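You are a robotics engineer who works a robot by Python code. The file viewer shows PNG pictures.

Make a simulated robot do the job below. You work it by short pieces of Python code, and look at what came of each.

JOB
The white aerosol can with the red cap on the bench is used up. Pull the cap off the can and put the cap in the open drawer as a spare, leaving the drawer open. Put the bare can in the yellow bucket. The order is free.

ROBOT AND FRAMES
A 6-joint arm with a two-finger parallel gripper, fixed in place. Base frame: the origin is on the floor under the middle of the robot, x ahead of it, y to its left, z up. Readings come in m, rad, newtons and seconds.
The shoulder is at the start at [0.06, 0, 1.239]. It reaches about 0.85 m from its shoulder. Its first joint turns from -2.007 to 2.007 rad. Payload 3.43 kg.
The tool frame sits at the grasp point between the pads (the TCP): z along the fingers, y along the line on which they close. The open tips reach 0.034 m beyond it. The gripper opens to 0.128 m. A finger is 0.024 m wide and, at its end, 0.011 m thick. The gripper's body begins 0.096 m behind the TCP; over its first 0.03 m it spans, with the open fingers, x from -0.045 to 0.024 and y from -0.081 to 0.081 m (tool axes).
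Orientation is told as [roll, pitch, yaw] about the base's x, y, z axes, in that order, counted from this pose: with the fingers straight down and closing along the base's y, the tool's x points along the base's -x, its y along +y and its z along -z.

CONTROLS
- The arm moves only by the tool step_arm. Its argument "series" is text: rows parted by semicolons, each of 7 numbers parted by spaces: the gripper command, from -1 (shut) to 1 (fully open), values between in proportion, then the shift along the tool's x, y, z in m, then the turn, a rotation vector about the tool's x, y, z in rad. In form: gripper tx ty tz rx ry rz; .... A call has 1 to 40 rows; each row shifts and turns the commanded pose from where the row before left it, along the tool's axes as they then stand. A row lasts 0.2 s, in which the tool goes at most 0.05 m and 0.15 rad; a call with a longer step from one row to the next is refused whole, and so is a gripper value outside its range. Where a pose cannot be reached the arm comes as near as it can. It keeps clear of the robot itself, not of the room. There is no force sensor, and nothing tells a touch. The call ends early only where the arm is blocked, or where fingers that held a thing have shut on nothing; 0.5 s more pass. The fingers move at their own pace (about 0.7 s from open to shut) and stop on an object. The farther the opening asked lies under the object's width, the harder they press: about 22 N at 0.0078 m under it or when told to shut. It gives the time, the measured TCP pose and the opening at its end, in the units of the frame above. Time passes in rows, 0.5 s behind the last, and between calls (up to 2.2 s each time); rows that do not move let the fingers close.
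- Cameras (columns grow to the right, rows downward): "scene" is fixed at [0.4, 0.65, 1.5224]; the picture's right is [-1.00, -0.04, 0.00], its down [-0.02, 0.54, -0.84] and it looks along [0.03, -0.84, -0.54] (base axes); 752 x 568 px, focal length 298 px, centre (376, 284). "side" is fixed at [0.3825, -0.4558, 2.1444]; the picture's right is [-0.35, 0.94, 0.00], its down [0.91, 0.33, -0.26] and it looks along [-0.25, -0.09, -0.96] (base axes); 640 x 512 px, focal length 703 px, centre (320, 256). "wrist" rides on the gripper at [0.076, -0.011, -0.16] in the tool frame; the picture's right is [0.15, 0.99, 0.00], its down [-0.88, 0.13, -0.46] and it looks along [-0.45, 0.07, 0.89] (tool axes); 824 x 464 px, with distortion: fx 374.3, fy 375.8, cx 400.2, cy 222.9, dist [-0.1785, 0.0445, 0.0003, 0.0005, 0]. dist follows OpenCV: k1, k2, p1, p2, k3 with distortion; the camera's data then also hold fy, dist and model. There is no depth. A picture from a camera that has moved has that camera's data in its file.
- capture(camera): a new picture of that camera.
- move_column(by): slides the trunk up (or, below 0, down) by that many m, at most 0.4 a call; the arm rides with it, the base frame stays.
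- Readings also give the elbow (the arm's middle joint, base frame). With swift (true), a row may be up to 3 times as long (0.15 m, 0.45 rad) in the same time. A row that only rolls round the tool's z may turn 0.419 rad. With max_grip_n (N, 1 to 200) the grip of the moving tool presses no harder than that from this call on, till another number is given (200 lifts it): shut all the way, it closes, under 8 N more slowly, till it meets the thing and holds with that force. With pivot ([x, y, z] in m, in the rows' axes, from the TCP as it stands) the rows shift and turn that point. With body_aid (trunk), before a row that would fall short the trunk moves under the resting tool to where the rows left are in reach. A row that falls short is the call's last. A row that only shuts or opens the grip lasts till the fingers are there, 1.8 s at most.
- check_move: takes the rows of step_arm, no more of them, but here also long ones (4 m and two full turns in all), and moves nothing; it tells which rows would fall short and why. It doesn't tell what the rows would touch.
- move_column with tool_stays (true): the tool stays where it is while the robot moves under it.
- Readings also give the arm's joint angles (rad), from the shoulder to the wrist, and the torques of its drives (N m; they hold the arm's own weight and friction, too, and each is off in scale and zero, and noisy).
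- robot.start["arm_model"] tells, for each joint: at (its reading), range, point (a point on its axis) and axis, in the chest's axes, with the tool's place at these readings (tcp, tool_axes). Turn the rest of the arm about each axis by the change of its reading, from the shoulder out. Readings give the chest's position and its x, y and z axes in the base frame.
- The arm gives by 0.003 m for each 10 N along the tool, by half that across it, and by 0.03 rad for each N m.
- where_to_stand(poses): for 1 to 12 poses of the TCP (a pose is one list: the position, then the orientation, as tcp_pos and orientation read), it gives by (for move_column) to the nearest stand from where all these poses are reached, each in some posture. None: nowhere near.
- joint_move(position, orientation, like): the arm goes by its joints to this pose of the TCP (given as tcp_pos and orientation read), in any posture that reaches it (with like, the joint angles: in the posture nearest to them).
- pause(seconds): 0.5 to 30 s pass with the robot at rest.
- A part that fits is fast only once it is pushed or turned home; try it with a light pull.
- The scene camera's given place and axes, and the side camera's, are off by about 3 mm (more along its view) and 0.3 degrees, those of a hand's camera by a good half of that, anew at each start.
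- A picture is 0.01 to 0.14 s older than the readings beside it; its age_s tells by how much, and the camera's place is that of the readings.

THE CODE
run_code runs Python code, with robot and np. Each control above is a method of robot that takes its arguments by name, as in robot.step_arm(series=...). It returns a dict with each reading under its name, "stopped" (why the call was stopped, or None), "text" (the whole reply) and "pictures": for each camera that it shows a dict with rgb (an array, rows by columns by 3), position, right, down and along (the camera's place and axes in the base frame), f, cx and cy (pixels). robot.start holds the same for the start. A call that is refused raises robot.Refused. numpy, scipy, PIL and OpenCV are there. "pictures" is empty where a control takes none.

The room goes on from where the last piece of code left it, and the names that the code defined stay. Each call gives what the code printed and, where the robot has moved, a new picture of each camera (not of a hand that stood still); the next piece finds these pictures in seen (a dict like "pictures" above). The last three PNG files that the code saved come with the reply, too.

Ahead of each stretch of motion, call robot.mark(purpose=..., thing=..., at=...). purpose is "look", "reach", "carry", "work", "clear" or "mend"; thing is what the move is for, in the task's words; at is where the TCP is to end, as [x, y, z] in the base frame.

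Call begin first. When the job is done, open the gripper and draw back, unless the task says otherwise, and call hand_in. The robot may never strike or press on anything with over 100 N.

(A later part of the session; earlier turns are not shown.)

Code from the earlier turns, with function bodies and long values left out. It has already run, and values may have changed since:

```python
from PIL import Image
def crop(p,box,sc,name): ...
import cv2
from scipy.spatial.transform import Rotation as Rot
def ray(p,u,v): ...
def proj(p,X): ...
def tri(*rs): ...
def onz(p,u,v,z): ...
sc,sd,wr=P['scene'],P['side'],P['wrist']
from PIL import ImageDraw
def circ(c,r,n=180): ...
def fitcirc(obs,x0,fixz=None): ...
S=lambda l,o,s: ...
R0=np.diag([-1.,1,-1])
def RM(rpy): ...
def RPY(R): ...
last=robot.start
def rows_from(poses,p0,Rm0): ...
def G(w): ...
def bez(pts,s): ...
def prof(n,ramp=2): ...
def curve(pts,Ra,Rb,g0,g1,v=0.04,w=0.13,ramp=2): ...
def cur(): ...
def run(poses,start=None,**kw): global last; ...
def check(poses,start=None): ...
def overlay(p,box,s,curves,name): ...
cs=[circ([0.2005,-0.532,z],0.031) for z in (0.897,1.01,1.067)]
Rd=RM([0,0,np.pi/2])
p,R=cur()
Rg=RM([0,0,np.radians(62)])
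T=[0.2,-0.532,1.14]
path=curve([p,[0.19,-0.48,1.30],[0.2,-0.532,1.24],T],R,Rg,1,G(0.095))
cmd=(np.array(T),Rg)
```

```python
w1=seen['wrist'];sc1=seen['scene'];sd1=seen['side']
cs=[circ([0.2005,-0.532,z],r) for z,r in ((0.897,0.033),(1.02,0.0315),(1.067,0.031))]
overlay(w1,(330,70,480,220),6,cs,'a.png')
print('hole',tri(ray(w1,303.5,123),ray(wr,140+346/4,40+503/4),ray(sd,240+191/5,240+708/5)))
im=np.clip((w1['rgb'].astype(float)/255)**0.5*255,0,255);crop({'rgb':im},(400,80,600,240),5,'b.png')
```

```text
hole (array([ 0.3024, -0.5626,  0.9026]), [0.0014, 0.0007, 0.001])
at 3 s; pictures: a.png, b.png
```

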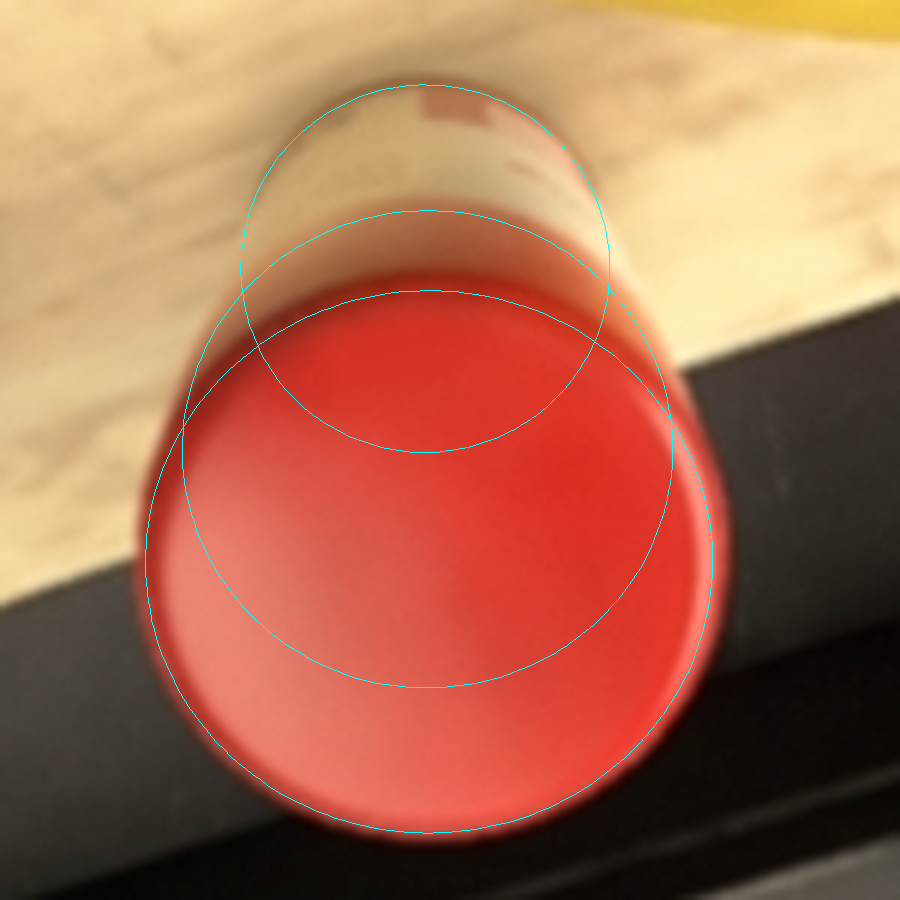

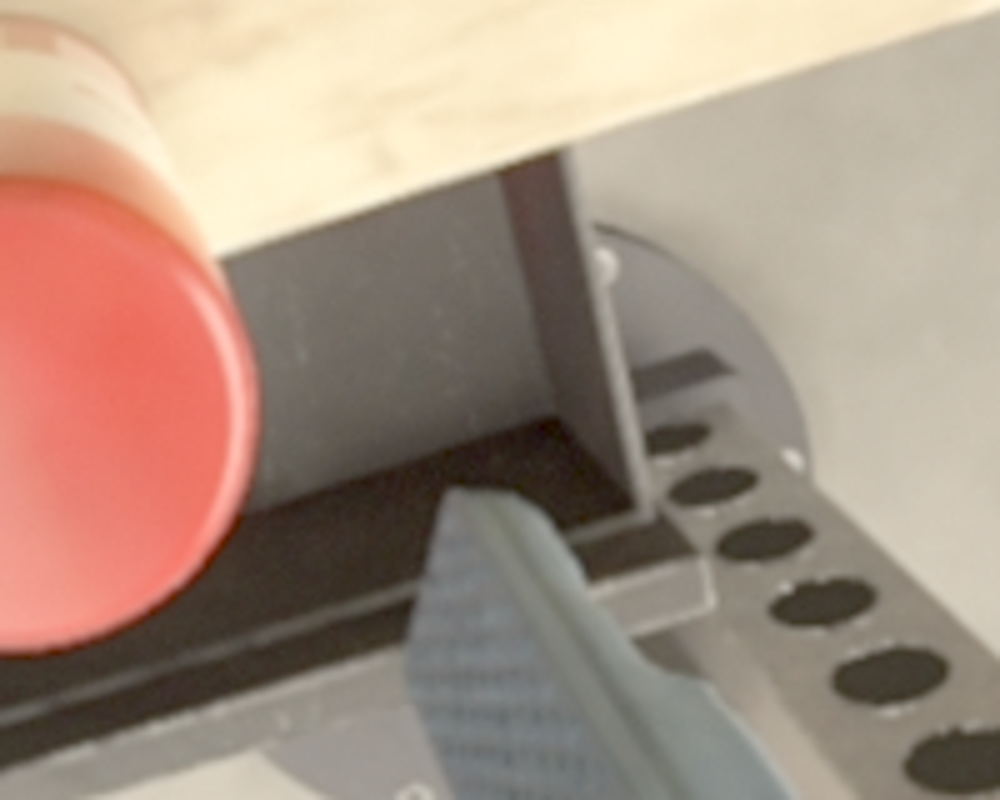

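```python
print('floor corner',tri(ray(w1,400+556/5,80+416/5),ray(sd,240+848/5,240+365/5)))
print('top corner',tri(ray(w1,400+637/5,80+510/5),ray(sd,240+872/5,240+325/5)))
print('front corner',tri(ray(w1,400+715/5,80+607/5),ray(sd,240+938/5,240+305/5),ray(wr,140+0+217,35)))
C=np.array([0.2,-0.532,1.062])
path=curve([cmd[0],C],Rg,Rg,G(0.095),G(0.088),v=0.025)
run(path+[(G(0.088),C,Rg),(-1,C,Rg)],start=cmd);cmd=(C,Rg)
if 0.055<last['width']<0.07:
    T=C+[0,0,0.025]
    robot.mark(purpose="work",thing="red cap",at=list(T))
    run(curve([C,T],Rg,Rg,-1,-1,v=0.007),start=cmd);cmd=(T,Rg)
    crop(robot.capture(camera='scene')['pictures']['scene'],(400,190,480,280),10,'a.png')
```

```text
floor corner (array([ 0.0713, -0.3764,  0.74  ]), [0.0018, 0.0018])
top corner (array([ 0.0719, -0.3776,  0.8258]), [0.0022, 0.0022])
front corner (array([ 0.0632, -0.3583,  0.8563]), [0.0019, 0.0023, 0.0004])
t: 5.3
tcp_pos: [0.2, -0.5332, 1.0645]
orientation: [-0.001, -0.003, 1.082]
width: 0.0654
joint angles: [1.314, 0.913, 0.0, 1.037, 0.002, 1.192, -2.395]
joint torques: [-0.29, -17.84, 0.16, -6.35, -0.01, -0.07, 0.0]
elbow: [0.1261, -0.248, 1.3929]
joints allow a turn about the tool's z of: [5.411, -0.524]
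trunk travel left (down, up): [-0.919, 0.071]
chest position: [-0.0004, -0.0005, 1.2393]
chest axes: [[1.0, 0.0, 0.0], [0.0, 1.0, 0.0], [0.0, 0.0, 1.0]]
t: 6.9
tcp_pos: [0.1995, -0.5328, 1.0865]
orientation: [-0.001, -0.003, 1.082]
width: 0.0654
joint angles: [1.316, 0.89, 0.0, 0.995, 0.0, 1.258, -2.396]
joint torques: [0.31, -18.97, -0.04, -7.25, 0.0, -0.08, -0.04]
elbow: [0.1244, -0.246, 1.3984]
joints allow a turn about the tool's z of: [5.411, -0.524]
trunk travel left (down, up): [-0.919, 0.071]
chest position: [-0.0003, -0.0008, 1.2393]
chest axes: [[1.0, 0.0, -0.0001], [0.0, 1.0, 0.0002], [0.0001, -0.0002, 1.0]]
at 7 s; pictures: scene, wrist, side, a.png
```

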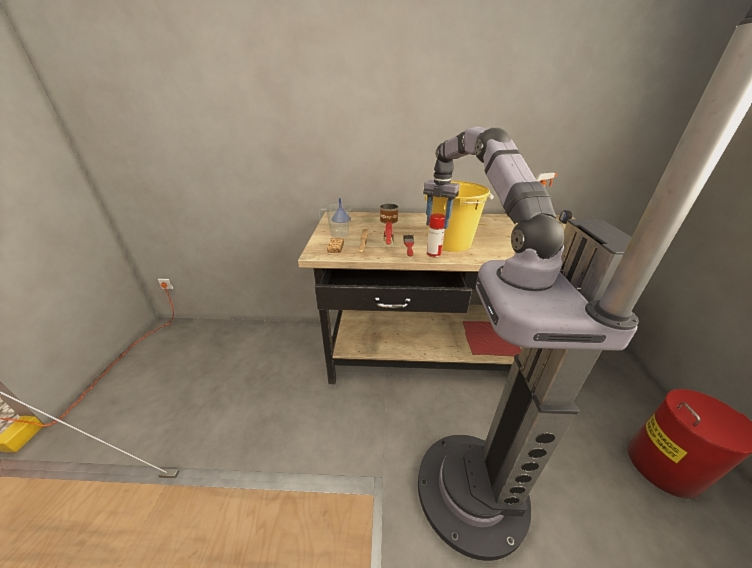

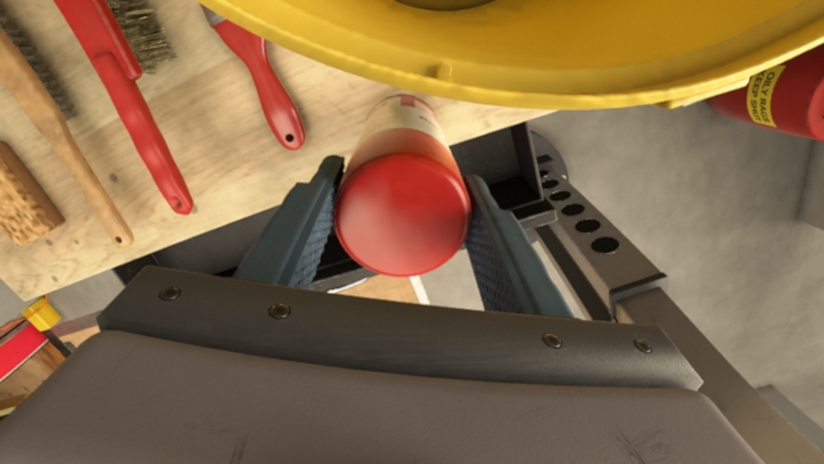

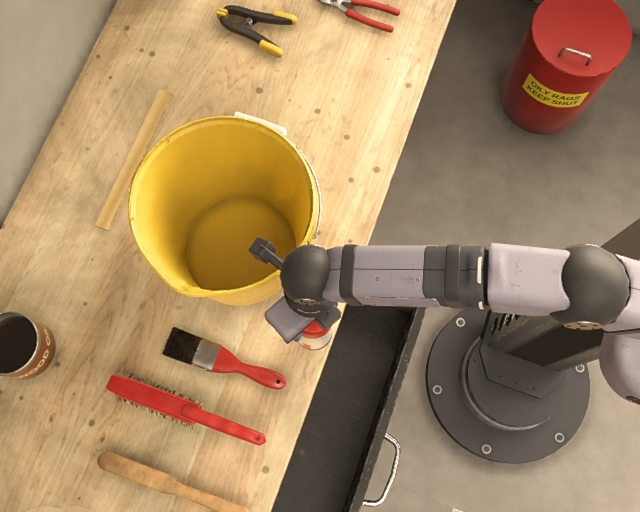

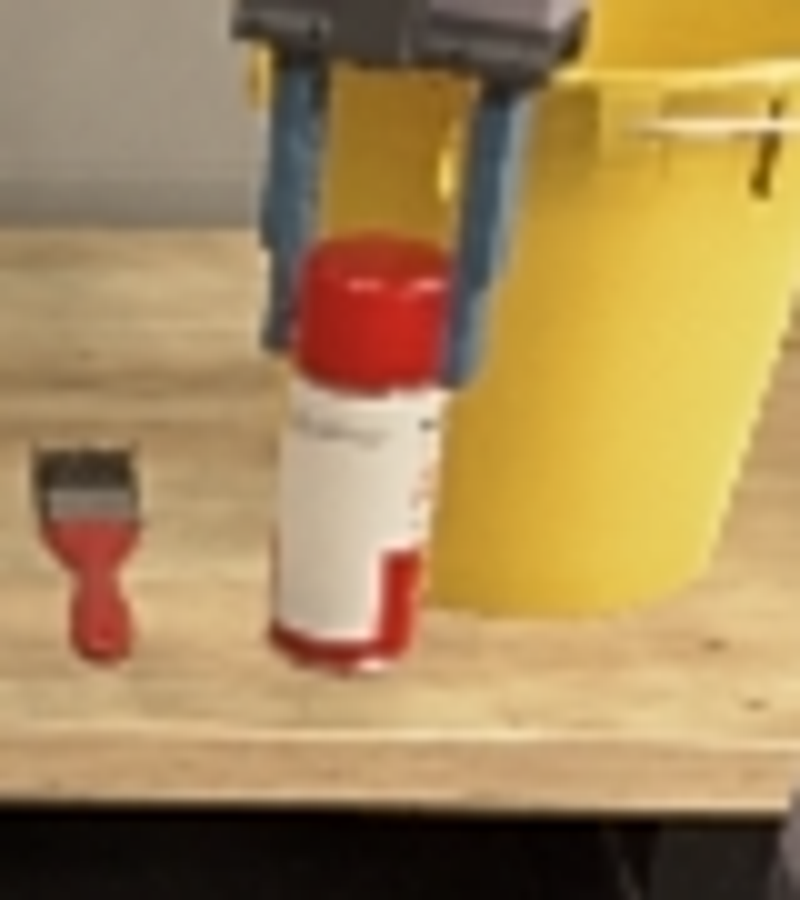

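```python
w2=seen['wrist'];sd2=seen['side'];sc2=seen['scene']
def ortho(p,z,xr,yr,res=0.001):
    xs=np.arange(xr[0],xr[1],res);ys=np.arange(yr[0],yr[1],res);X,Y=np.meshgrid(xs,ys)
    q=proj(p,np.c_[X.ravel(),Y.ravel(),np.full(X.size,z)])-0.5
    return cv2.remap(p['rgb'].astype(np.uint8),q[:,0].reshape(X.shape).astype(np.float32),q[:,1].reshape(X.shape).astype(np.float32),cv2.INTER_CUBIC)
def hp(a):
    g=a.astype(np.float32).mean(2);g=cv2.GaussianBlur(g,(0,0),1)-cv2.GaussianBlur(g,(0,0),6);return (g-g.mean())/g.std()
for z in np.arange(0.88,0.912,0.004):
    print(round(z,3),[round(float((hp(ortho(w1,z,*b))*hp(ortho(w2,z,*b))).mean()),3) for b in (((0.325,0.365),(-0.62,-0.505)),((0.33,0.58),(-0.53,-0.503)))])
# camera housing extent
print('cam far corners',[onz(sd2,u,v,1.0865+0.175) for u,v in ((248,249),(257,237))],last['tcp_pos'])
print('handle',[onz(sd,100+u/4,90+v/4,1.125) for u,v in ((885,450),(875,550),(860,592),(840,610))])
crop(w2,(320,80,490,290),5,'a.png')
im=np.clip((w2['rgb'].astype(float)/255)**0.5*255,0,255);crop({'rgb':im},(440,100,600,240),6,'b.png')
```

```text
0.88 [-0.03, 0.026]
0.884 [-0.043, 0.015]
0.888 [-0.048, 0.05]
0.892 [-0.055, 0.073]
0.896 [-0.058, 0.085]
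0.9 [-0.057, 0.087]
0.904 [-0.053, 0.056]
0.908 [-0.048, 0.124]
0.912 [-0.041, 0.572]
cam far corners [array([ 0.1804, -0.6304,  1.2615]), array([ 0.1612, -0.6254,  1.2615])] [0.1995, -0.5328, 1.0865]
handle [array([ 0.0415, -0.5794,  1.125 ]), array([ 0.0805, -0.5691,  1.125 ]), array([ 0.0981, -0.5687,  1.125 ]), array([ 0.1073, -0.5733,  1.125 ])]
at 7 s; pictures: a.png, b.png
```

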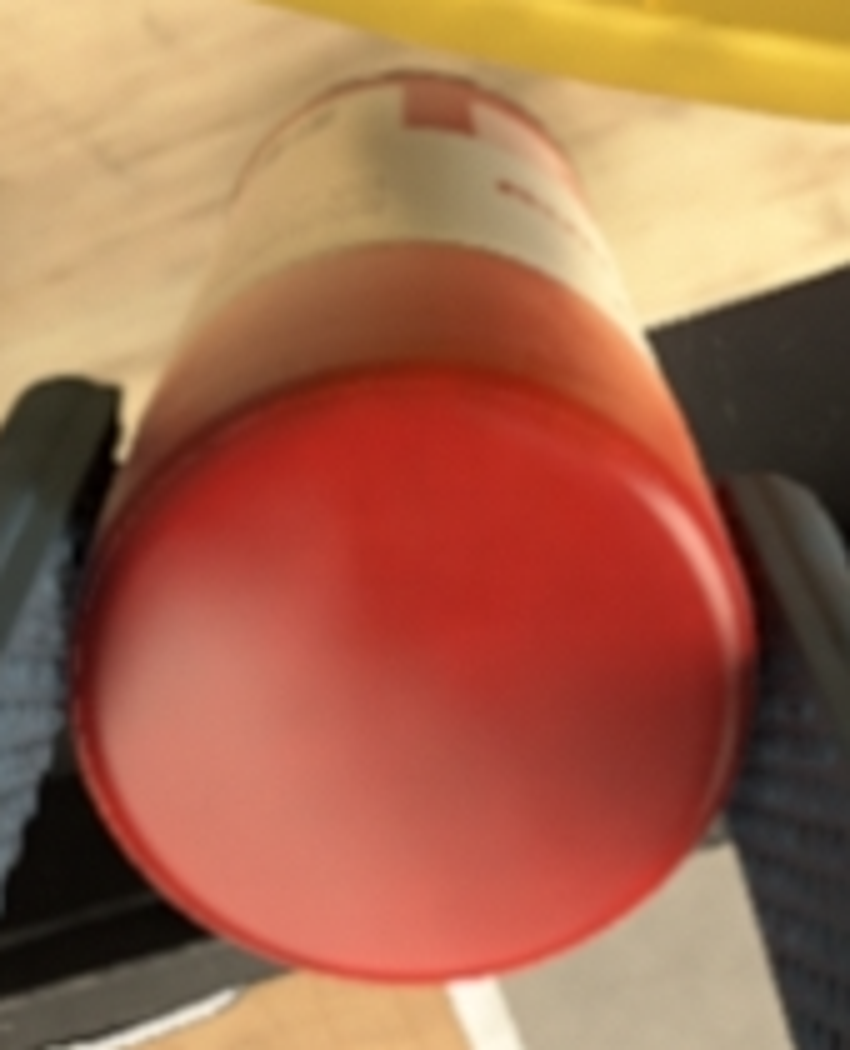

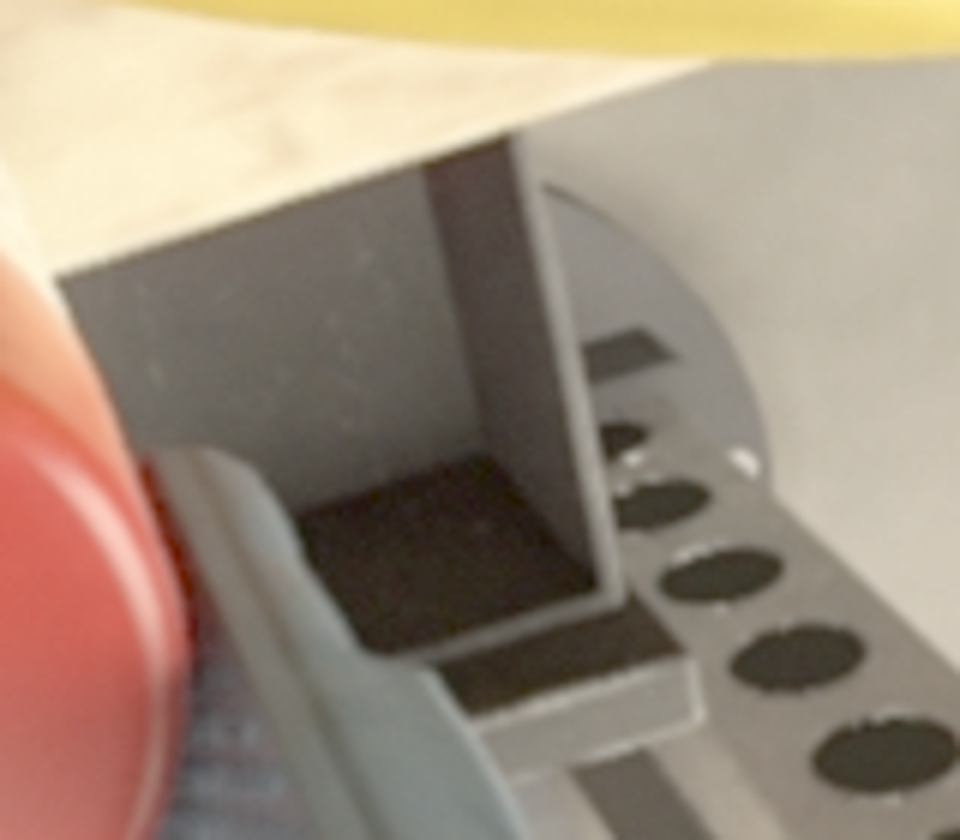

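```python
Rd=RM([0,0,np.radians(81)])
T=np.array([0.122,-0.430,0.94])
path=curve([cmd[0],[0.17,-0.46,1.10],[0.135,-0.425,1.10],[0.125,-0.430,1.06],T],Rg,Rd,-1,-1,v=0.028)
print(np.array([q for g,q,Q in path]).round(3))
robot.mark(purpose="carry",thing="aerosol can with the red cap",at=[0.106,-0.43,0.912])
run(path,start=cmd);cmd=(T,Rd)
```

```text
[[ 0.197 -0.524  1.088]
 [ 0.19  -0.509  1.091]
 [ 0.178 -0.487  1.093]
 [ 0.164 -0.465  1.093]
 [ 0.149 -0.447  1.084]
 [ 0.137 -0.436  1.065]
 [ 0.13  -0.431  1.041]
 [ 0.126 -0.43   1.016]
 [ 0.124 -0.43   0.991]
 [ 0.123 -0.43   0.965]
 [ 0.122 -0.43   0.948]
 [ 0.122 -0.43   0.94 ]]
t: 9.7
tcp_pos: [0.1229, -0.4304, 0.938]
orientation: [-0.002, -0.003, 1.415]
width: 0.0654
joint angles: [1.426, 0.798, 0.0, 1.752, 0.003, 0.593, -2.843]
joint torques: [0.17, -15.96, 0.1, -5.0, -0.01, 0.12, -0.01]
elbow: [0.094, -0.2322, 1.4254]
joints allow a turn about the tool's z of: [5.76, -0.175]
trunk travel left (down, up): [-0.919, 0.071]
chest position: [-0.0003, -0.0007, 1.2393]
chest axes: [[1.0, 0.0, -0.0001], [0.0, 1.0, 0.0002], [0.0001, -0.0002, 1.0]]
at 10 s; pictures: scene, wrist, side
```

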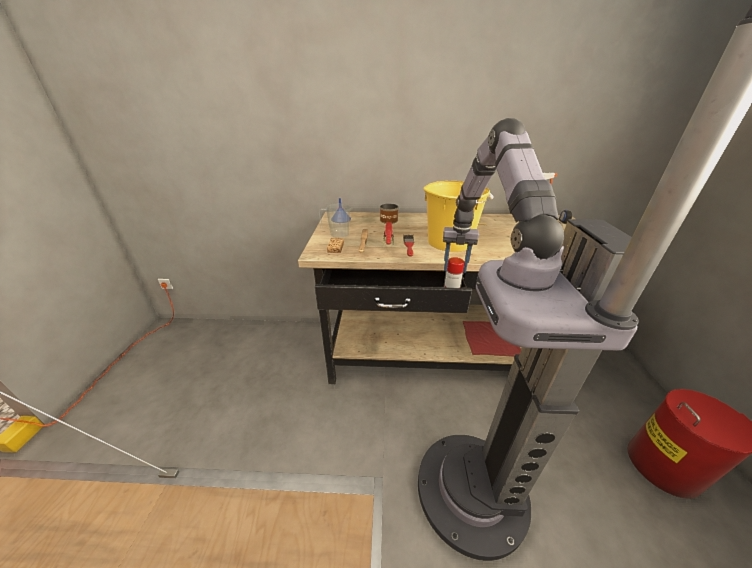

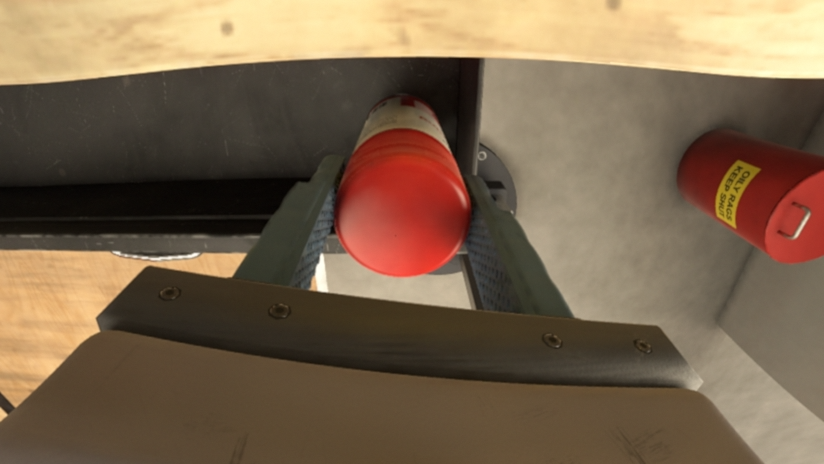

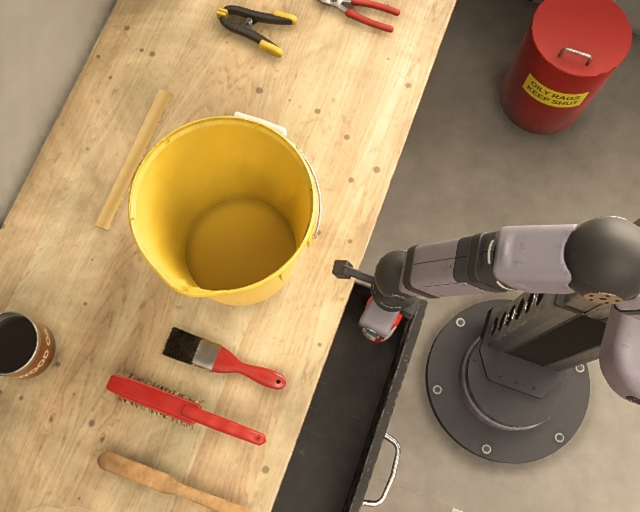

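```python
w3=seen['wrist'];sd3=seen['side']
def gam(p,g=0.5): 
    q=dict(p);q['rgb']=np.clip((p['rgb'].astype(float)/255)**g*255,0,255);return q
def avg(cam,n=6):
    ps=[robot.capture(camera=cam)['pictures'][cam] for i in range(n)];q=dict(ps[-1]);q['rgb']=np.mean([p['rgb'].astype(float) for p in ps],0);return q
print('knot',onz(w3,227.5,28,0.895),proj(sd,onz(w3,227.5,28,0.895)),onz(w3,614,3,0.895))
for z in (0.885,0.89,0.895,0.9): print(z,'edge',onz(w3,420,57.5,z),onz(w3,200,66,z),onz(w1,400+300/5,80+230/5,z),onz(w2,440+200/6,100+228/6,z))
for z in (0.73,0.74,0.75): print(z,'floor side',onz(w3,461,70,z),onz(w3,457,140,z),'front',onz(w3,250,177.5,z),onz(w3,100,183,z),'w2',onz(w2,440+485/6,100+453/6,z),'w1',onz(w1,400+556/5,80+416/5,z))
for z in (0.82,0.826,0.83): print(z,'top',onz(w3,479,70,z),onz(w3,474,160,z),'front',onz(w3,230,216,z),'w2',onz(w2,440+599/6,100+588/6,z))
crop(gam(w3),(380,40,540,220),5,'a.png');crop(gam(w3),(120,50,340,270),4,'b.png')
```

```text
knot [ 0.213  -0.5177  0.895 ] [[320.28935571 342.66315678]] [ 0.0122 -0.5301  0.895 ]
0.885 edge [ 0.1126 -0.4981  0.885 ] [ 0.2373 -0.4992  0.885 ] [ 0.1426 -0.4971  0.885 ] [ 0.137 -0.495  0.885]
0.89 edge [ 0.1128 -0.4983  0.89  ] [ 0.2346 -0.4994  0.89  ] [ 0.143  -0.4984  0.89  ] [ 0.1376 -0.4965  0.89  ]
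0.895 edge [ 0.1131 -0.4985  0.895 ] [ 0.2319 -0.4996  0.895 ] [ 0.1433 -0.4997  0.895 ] [ 0.1381 -0.498   0.895 ]
0.9 edge [ 0.1133 -0.4988  0.9   ] [ 0.2292 -0.4998  0.9   ] [ 0.1437 -0.501   0.9   ] [ 0.1386 -0.4996  0.9   ]
0.73 floor side [ 0.0663 -0.4796  0.73  ] [ 0.067  -0.4115  0.73  ] front [ 0.2863 -0.3746  0.73  ] [ 0.481  -0.3746  0.73  ] w2 [ 0.0674 -0.3697  0.73  ] w1 [ 0.0676 -0.372   0.73  ]
0.74 floor side [ 0.0678 -0.4804  0.74  ] [ 0.0685 -0.4141  0.74  ] front [ 0.2818 -0.3782  0.74  ] [ 0.4713 -0.3782  0.74  ] w2 [ 0.0695 -0.3742  0.74  ] w1 [ 0.0695 -0.3761  0.74  ]
0.75 floor side [ 0.0693 -0.4811  0.75  ] [ 0.0701 -0.4167  0.75  ] front [ 0.2774 -0.3818  0.75  ] [ 0.4616 -0.3819  0.75  ] w2 [ 0.0716 -0.3788  0.75  ] w1 [ 0.0713 -0.3802  0.75  ]
0.82 top [ 0.0671 -0.4868  0.82  ] [ 0.0665 -0.4192  0.82  ] front [ 0.2713 -0.3727  0.82  ] w2 [ 0.0684 -0.3727  0.82  ]
0.826 top [ 0.0683 -0.4872  0.826 ] [ 0.0677 -0.4211  0.826 ] front [ 0.2681 -0.3756  0.826 ] w2 [ 0.0699 -0.376   0.826 ]
0.83 top [ 0.0691 -0.4875  0.83  ] [ 0.0685 -0.4224  0.83  ] front [ 0.266  -0.3775  0.83  ] w2 [ 0.0709 -0.3782  0.83  ]
at 10 s; pictures: a.png, b.png
```

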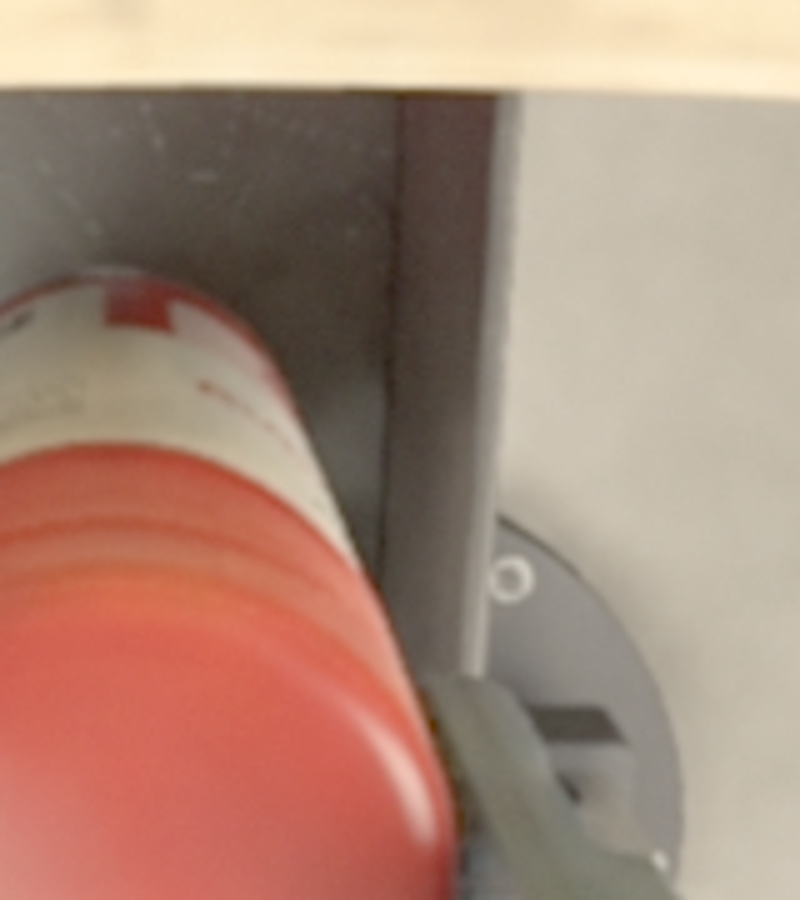

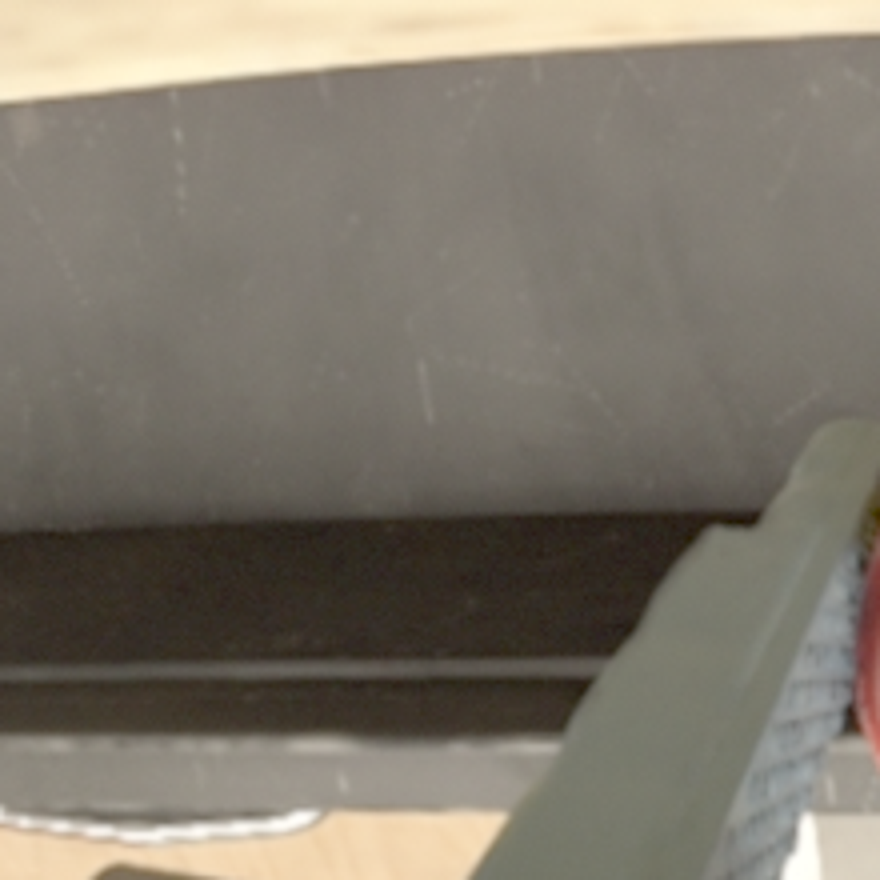

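```python
T1=np.array([0.103,-0.430,0.915]);T=np.array([0.096,-0.4295,0.915])
path=curve([cmd[0],[0.117,-0.43,0.917],T1],Rd,Rd,-1,-1,v=0.012)+curve([T1,T],Rd,Rd,-1,-1,v=0.003,ramp=0)
run(path,start=cmd);cmd=(T,Rd)
w4=robot.capture(camera='wrist')['pictures']['wrist'];crop(gam(w4,0.7),(310,60,510,290),4,'a.png')
crop(robot.capture(camera='scene')['pictures']['scene'],(420,230,500,320),10,'b.png')
```

```text
t: 11.5
tcp_pos: [0.0958, -0.4316, 0.9168]
orientation: [-0.003, -0.003, 1.413]
width: 0.065
joint angles: [1.491, 0.853, 0.0, 1.745, 0.007, 0.546, -2.909]
joint torques: [-0.06, -14.92, 0.08, -3.43, -0.32, 0.1, 0.04]
elbow: [0.0803, -0.2473, 1.4052]
joints allow a turn about the tool's z of: [5.934, 0.0]
trunk travel left (down, up): [-0.919, 0.071]
chest position: [-0.0007, -0.0003, 1.2394]
chest axes: [[1.0, 0.0, 0.0003], [0.0, 1.0, -0.0002], [-0.0003, 0.0002, 1.0]]
at 12 s; pictures: scene, wrist, side, a.png, b.png
```

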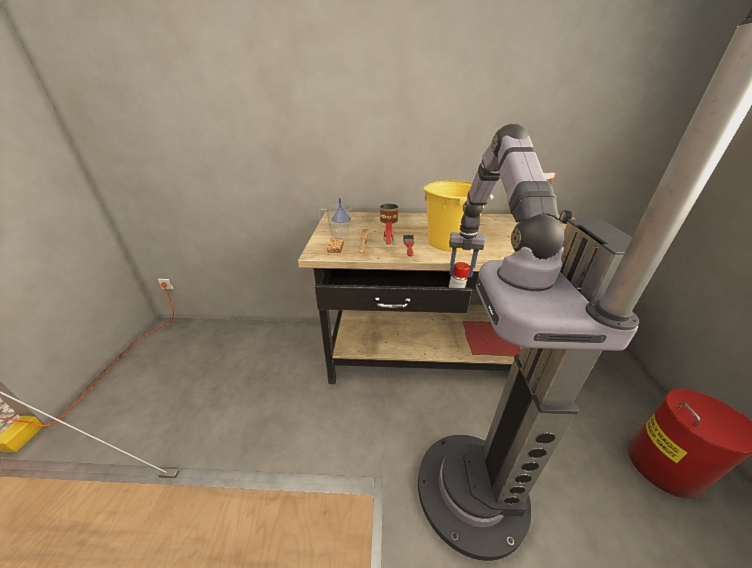

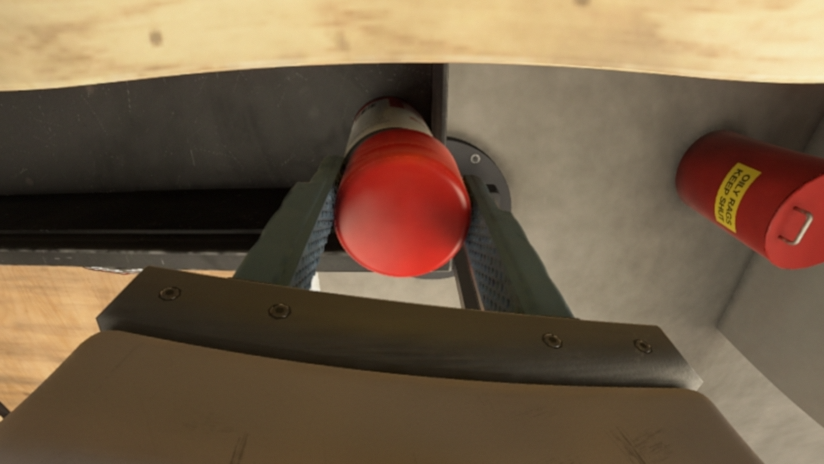

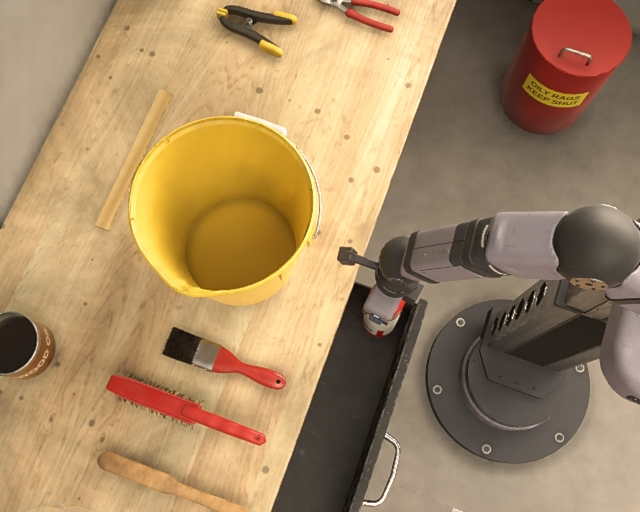

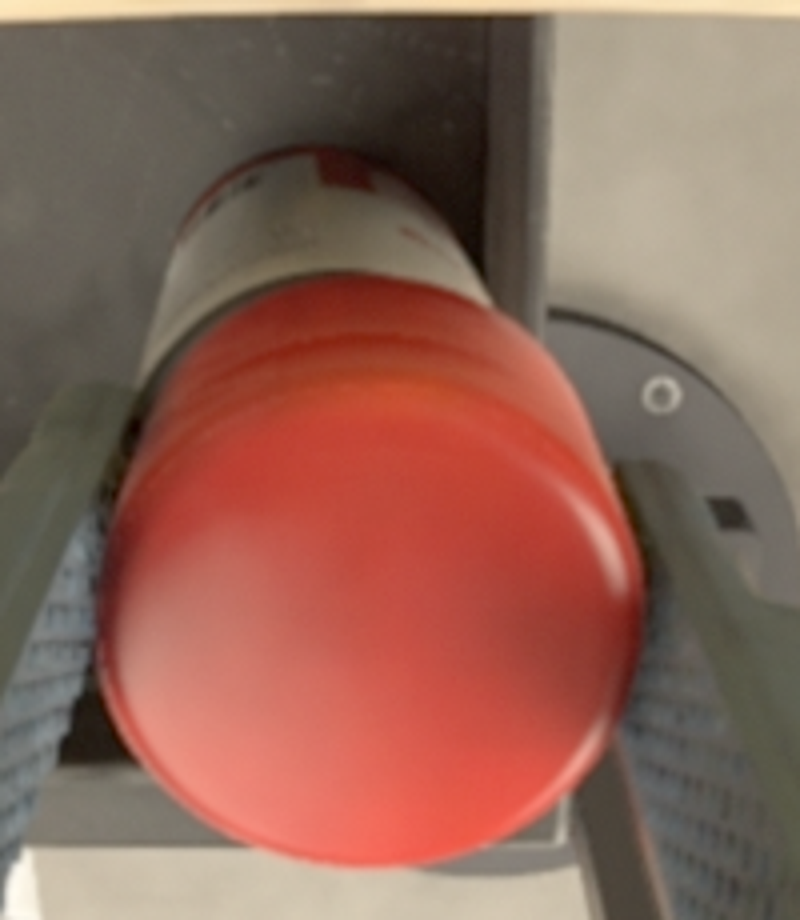

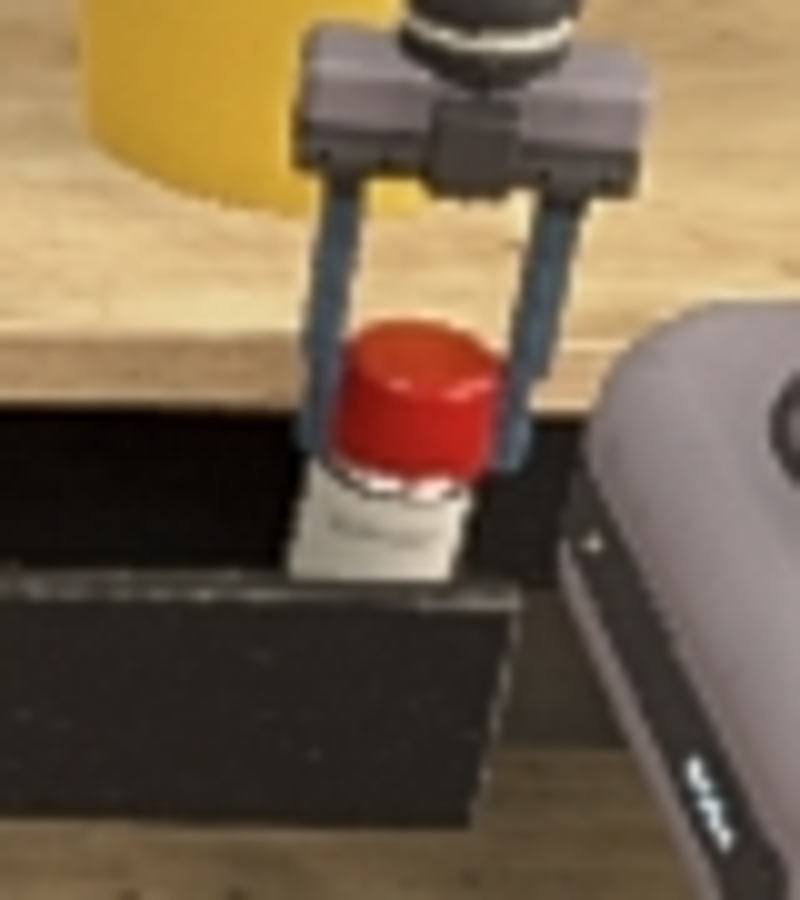

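```python
T=np.array([0.104,-0.430,0.975])
robot.mark(purpose="work",thing="red cap",at=list(T))
run(curve([cmd[0],[0.103,-0.43,0.93],T],Rd,Rd,-1,-1,v=0.016),start=cmd);cmd=(T,Rd)
w5=robot.capture(camera='wrist')['pictures']['wrist'];crop(gam(w5,0.6),(310,40,510,290),4,'a.png')
crop(robot.capture(camera='scene')['pictures']['scene'],(420,220,500,310),10,'b.png')
```

```text
t: 13.1
tcp_pos: [0.103, -0.4307, 0.9745]
orientation: [-0.002, -0.005, 1.413]
width: 0.065
joint angles: [1.473, 0.702, 0.0, 1.775, 0.003, 0.667, -2.889]
joint torques: [-0.66, -14.54, 0.08, -5.0, -0.03, 0.06, 0.05]
elbow: [0.0832, -0.2169, 1.4438]
joints allow a turn about the tool's z of: [5.76, 0.0]
trunk travel left (down, up): [-0.919, 0.071]
chest position: [-0.0005, -0.0004, 1.2393]
chest axes: [[1.0, 0.0, 0.0001], [0.0, 1.0, -0.0001], [-0.0001, 0.0001, 1.0]]
at 13 s; pictures: scene, wrist, side, a.png, b.png
```

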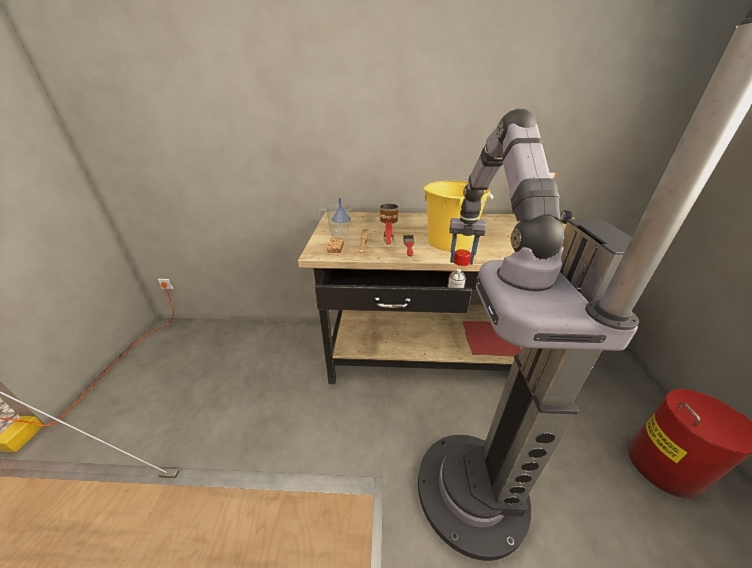

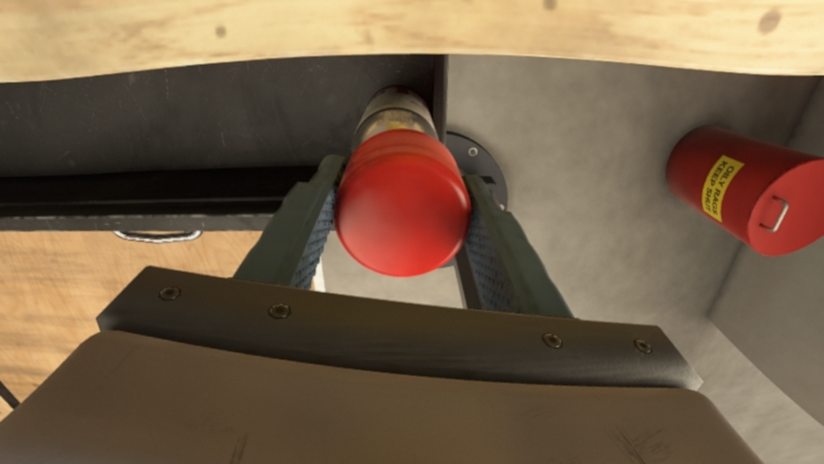

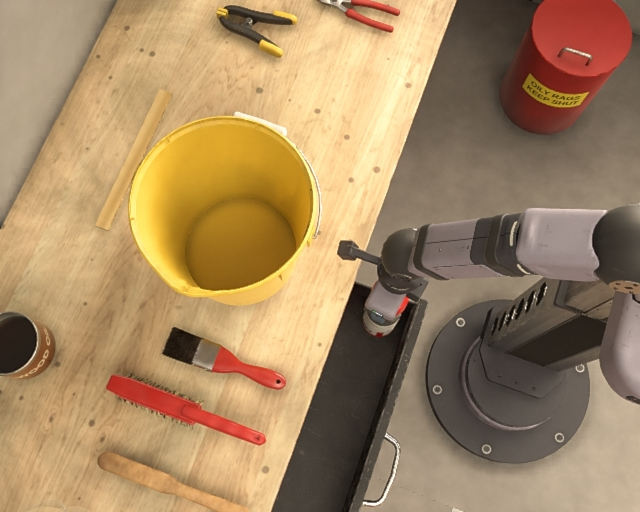

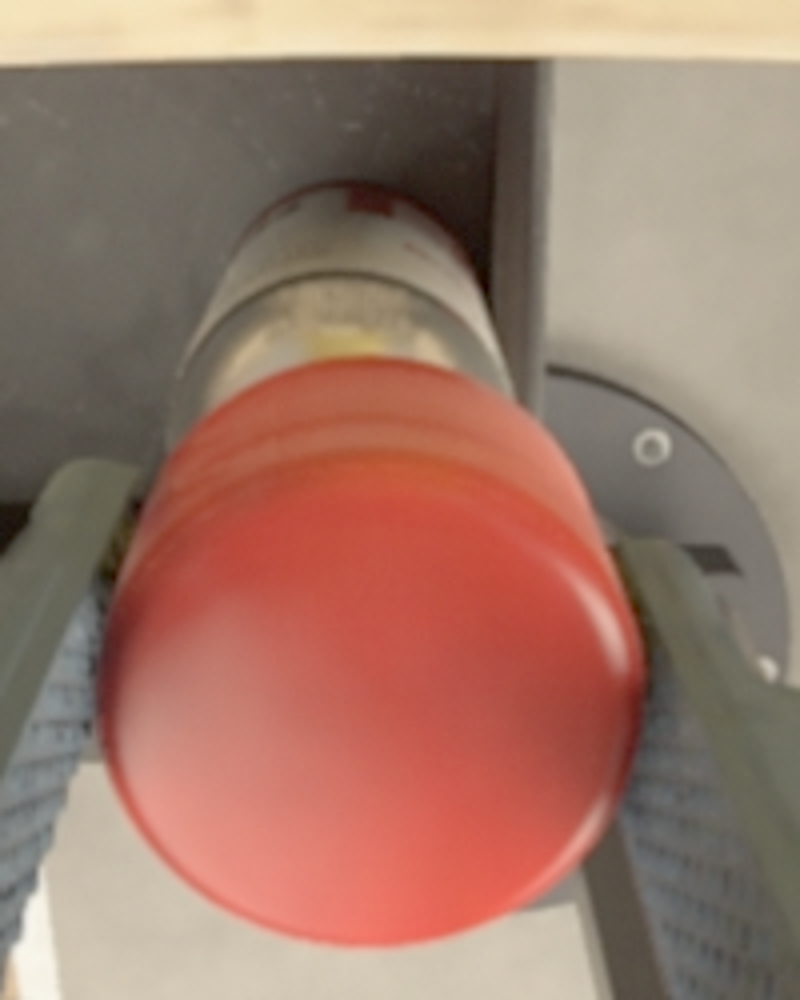

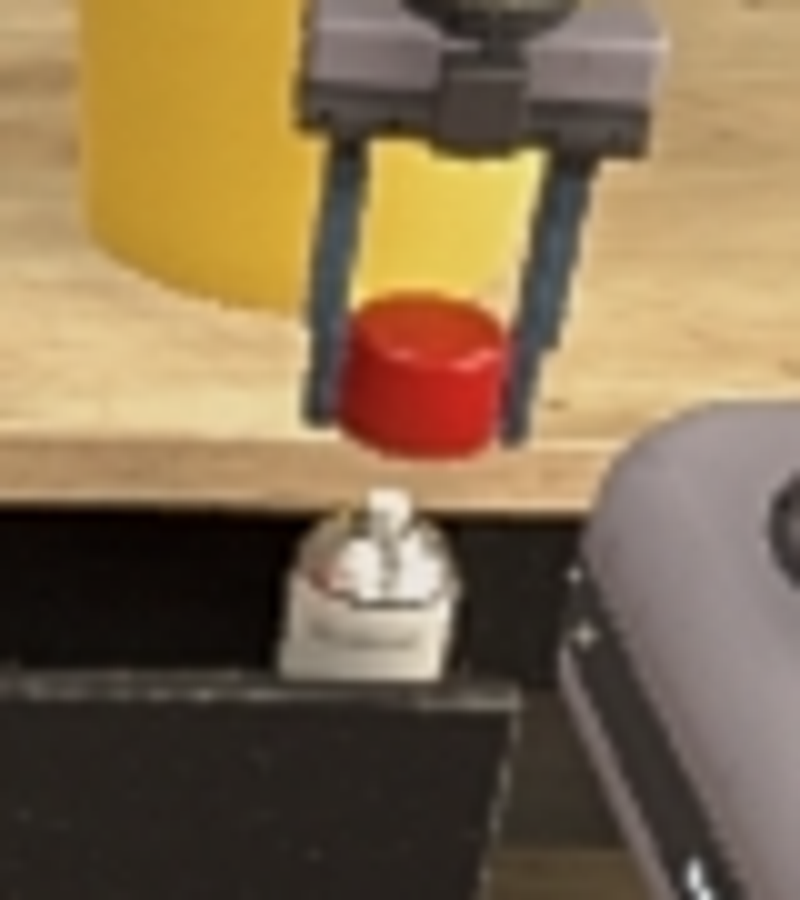

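```python
print('scratch',tri(ray(w3,380+203/5,40+178/5),ray(w4,310+320/4,60+80/4),ray(w5,310+352/4,40+127/4)))
print('knot',tri(ray(w3,227.5,28),ray(w4,156.5,38.5),ray(w5,221,31.5)),tri(ray(w3,614,3),ray(w5,550,3)))
for z in np.arange(0.725,0.752,0.003):
    b=((0.15,0.24),(-0.47,-0.41))
    print(round(z,3),[round(float((hp(ortho(a,z,*b))*hp(ortho(c,z,*b))).mean()),3) for a,c in ((w3,w4),(w3,w5),(w4,w5))])
p3=np.array([0.1229,-0.4304,0.938]);R3=RM([-0.002,-0.003,1.415])
for d in (0.04,0.045,0.05,0.165,0.17,0.175):
    c=circ([0,0,d],0.033)@R3.T+p3;q=proj(w3,c);print(d,q[q[:,1].argmin()].round(1))
for d in (-0.01,-0.005,0,0.005):
    c=circ([0,0,d],0.0325)@R3.T+p3;q=proj(w3,c);print(d,q.min(0).round(1),q.max(0).round(1))
T=np.array([0.25,-0.432,0.783]);Rp=RM([0,0,np.radians(81)])
path=curve([cmd[0],[0.23,-0.431,0.985],[0.25,-0.432,0.97],[0.25,-0.432,0.88],T],Rd,Rp,-1,-1,v=0.03,ramp=3)
print(np.array([q for g,q,Q in path]).round(3));check(path,cmd)
```

```text
scratch (array([ 0.1066, -0.4776,  0.7694]), [0.0003, 0.001, 0.0011])
knot (array([ 0.2125, -0.5171,  0.8988]), [0.0012, 0.0009, 0.0013]) (array([ 0.0221, -0.5286,  0.9133]), [0.0004, 0.0004])
0.725 [0.119, 0.228, 0.488]
0.728 [0.148, 0.227, 0.547]
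0.731 [0.164, 0.214, 0.588]
0.734 [0.178, 0.189, 0.611]
0.737 [0.2, 0.165, 0.63]
0.74 [0.204, 0.155, 0.639]
0.743 [0.214, 0.153, 0.644]
0.746 [0.212, 0.152, 0.643]
0.749 [0.216, 0.146, 0.629]
0.752 [0.212, 0.149, 0.623]
0.04 [402.1 126. ]
0.045 [402.1 124. ]
0.05 [402.  122.1]
0.165 [401.2  94. ]
0.17 [401.2  93.2]
0.175 [401.2  92.4]
-0.01 [330.6 153.4] [473.6 281.9]
-0.005 [332.4 150.1] [471.8 276. ]
0 [334.1 146.9] [470.  270.4]
0.005 [335.7 143.9] [468.2 265.1]
[[ 0.111 -0.43   0.976]
 [ 0.125 -0.43   0.976]
 [ 0.145 -0.43   0.977]
 [ 0.173 -0.431  0.977]
 [ 0.2   -0.431  0.972]
 [ 0.224 -0.431  0.958]
 [ 0.238 -0.432  0.934]
 [ 0.245 -0.432  0.907]
 [ 0.248 -0.432  0.88 ]
 [ 0.249 -0.432  0.852]
 [ 0.25  -0.432  0.825]
 [ 0.25  -0.432  0.804]
 [ 0.25  -0.432  0.79 ]
 [ 0.25  -0.432  0.783]]
every row is in reach
at 13 s; pictures: scene, wrist, side
```

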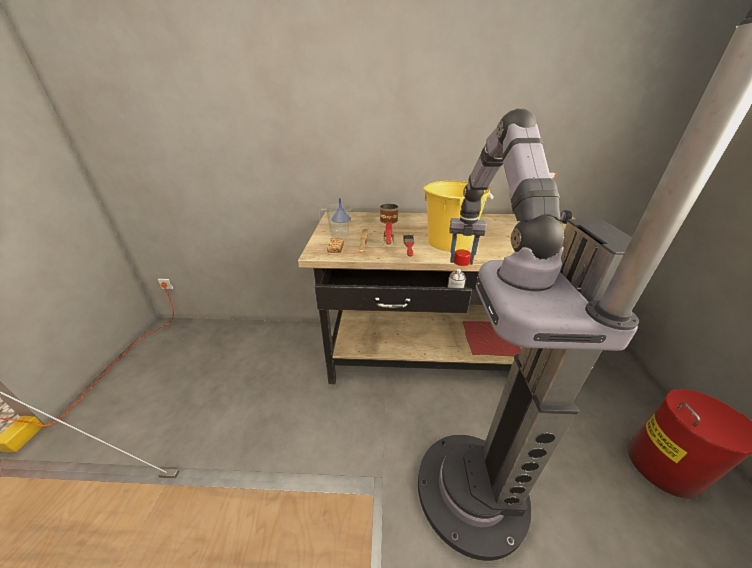

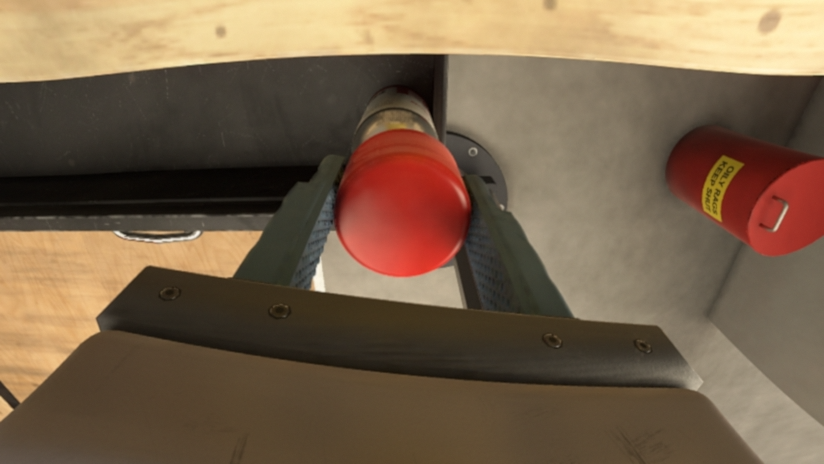

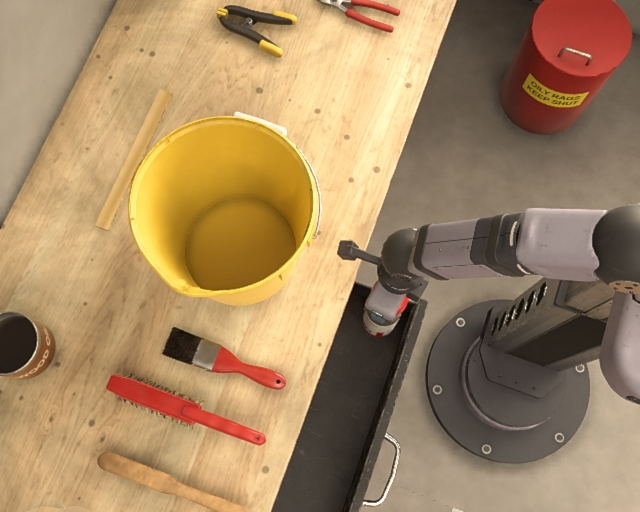

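```python
T=np.array([0.255,-0.433,0.783])
path=curve([cmd[0],[0.235,-0.431,0.985],[0.255,-0.433,0.97],[0.255,-0.433,0.88],T],Rd,Rp,-1,-1,v=0.03,ramp=4)
robot.mark(purpose="carry",thing="red cap",at=list(T))
run(path,start=cmd);cmd=(T,Rp)
w6=robot.capture(camera='wrist')['pictures']['wrist'];crop(gam(w6,0.6),(280,60,824,400),2,'a.png')
sd6=robot.capture(camera='side')['pictures']['side'];crop(sd6,(335,265,435,365),9,'b.png')
```

```text
t: 16.6
tcp_pos: [0.257, -0.434, 0.7833]
orientation: [-0.001, 0.006, 1.414]
width: 0.065
joint angles: [1.145, 1.314, 0.0, 1.314, -0.002, 0.51, -2.557]
joint torques: [-0.08, -16.72, 0.15, -3.75, -0.06, -0.1, 0.04]
elbow: [0.1816, -0.2702, 1.2788]
joints allow a turn about the tool's z of: [5.585, -0.349]
trunk travel left (down, up): [-0.919, 0.071]
chest position: [-0.0004, -0.0004, 1.2393]
chest axes: [[1.0, 0.0, 0.0], [0.0, 1.0, -0.0001], [0.0, 0.0001, 1.0]]
at 17 s; pictures: scene, wrist, side, a.png, b.png
```

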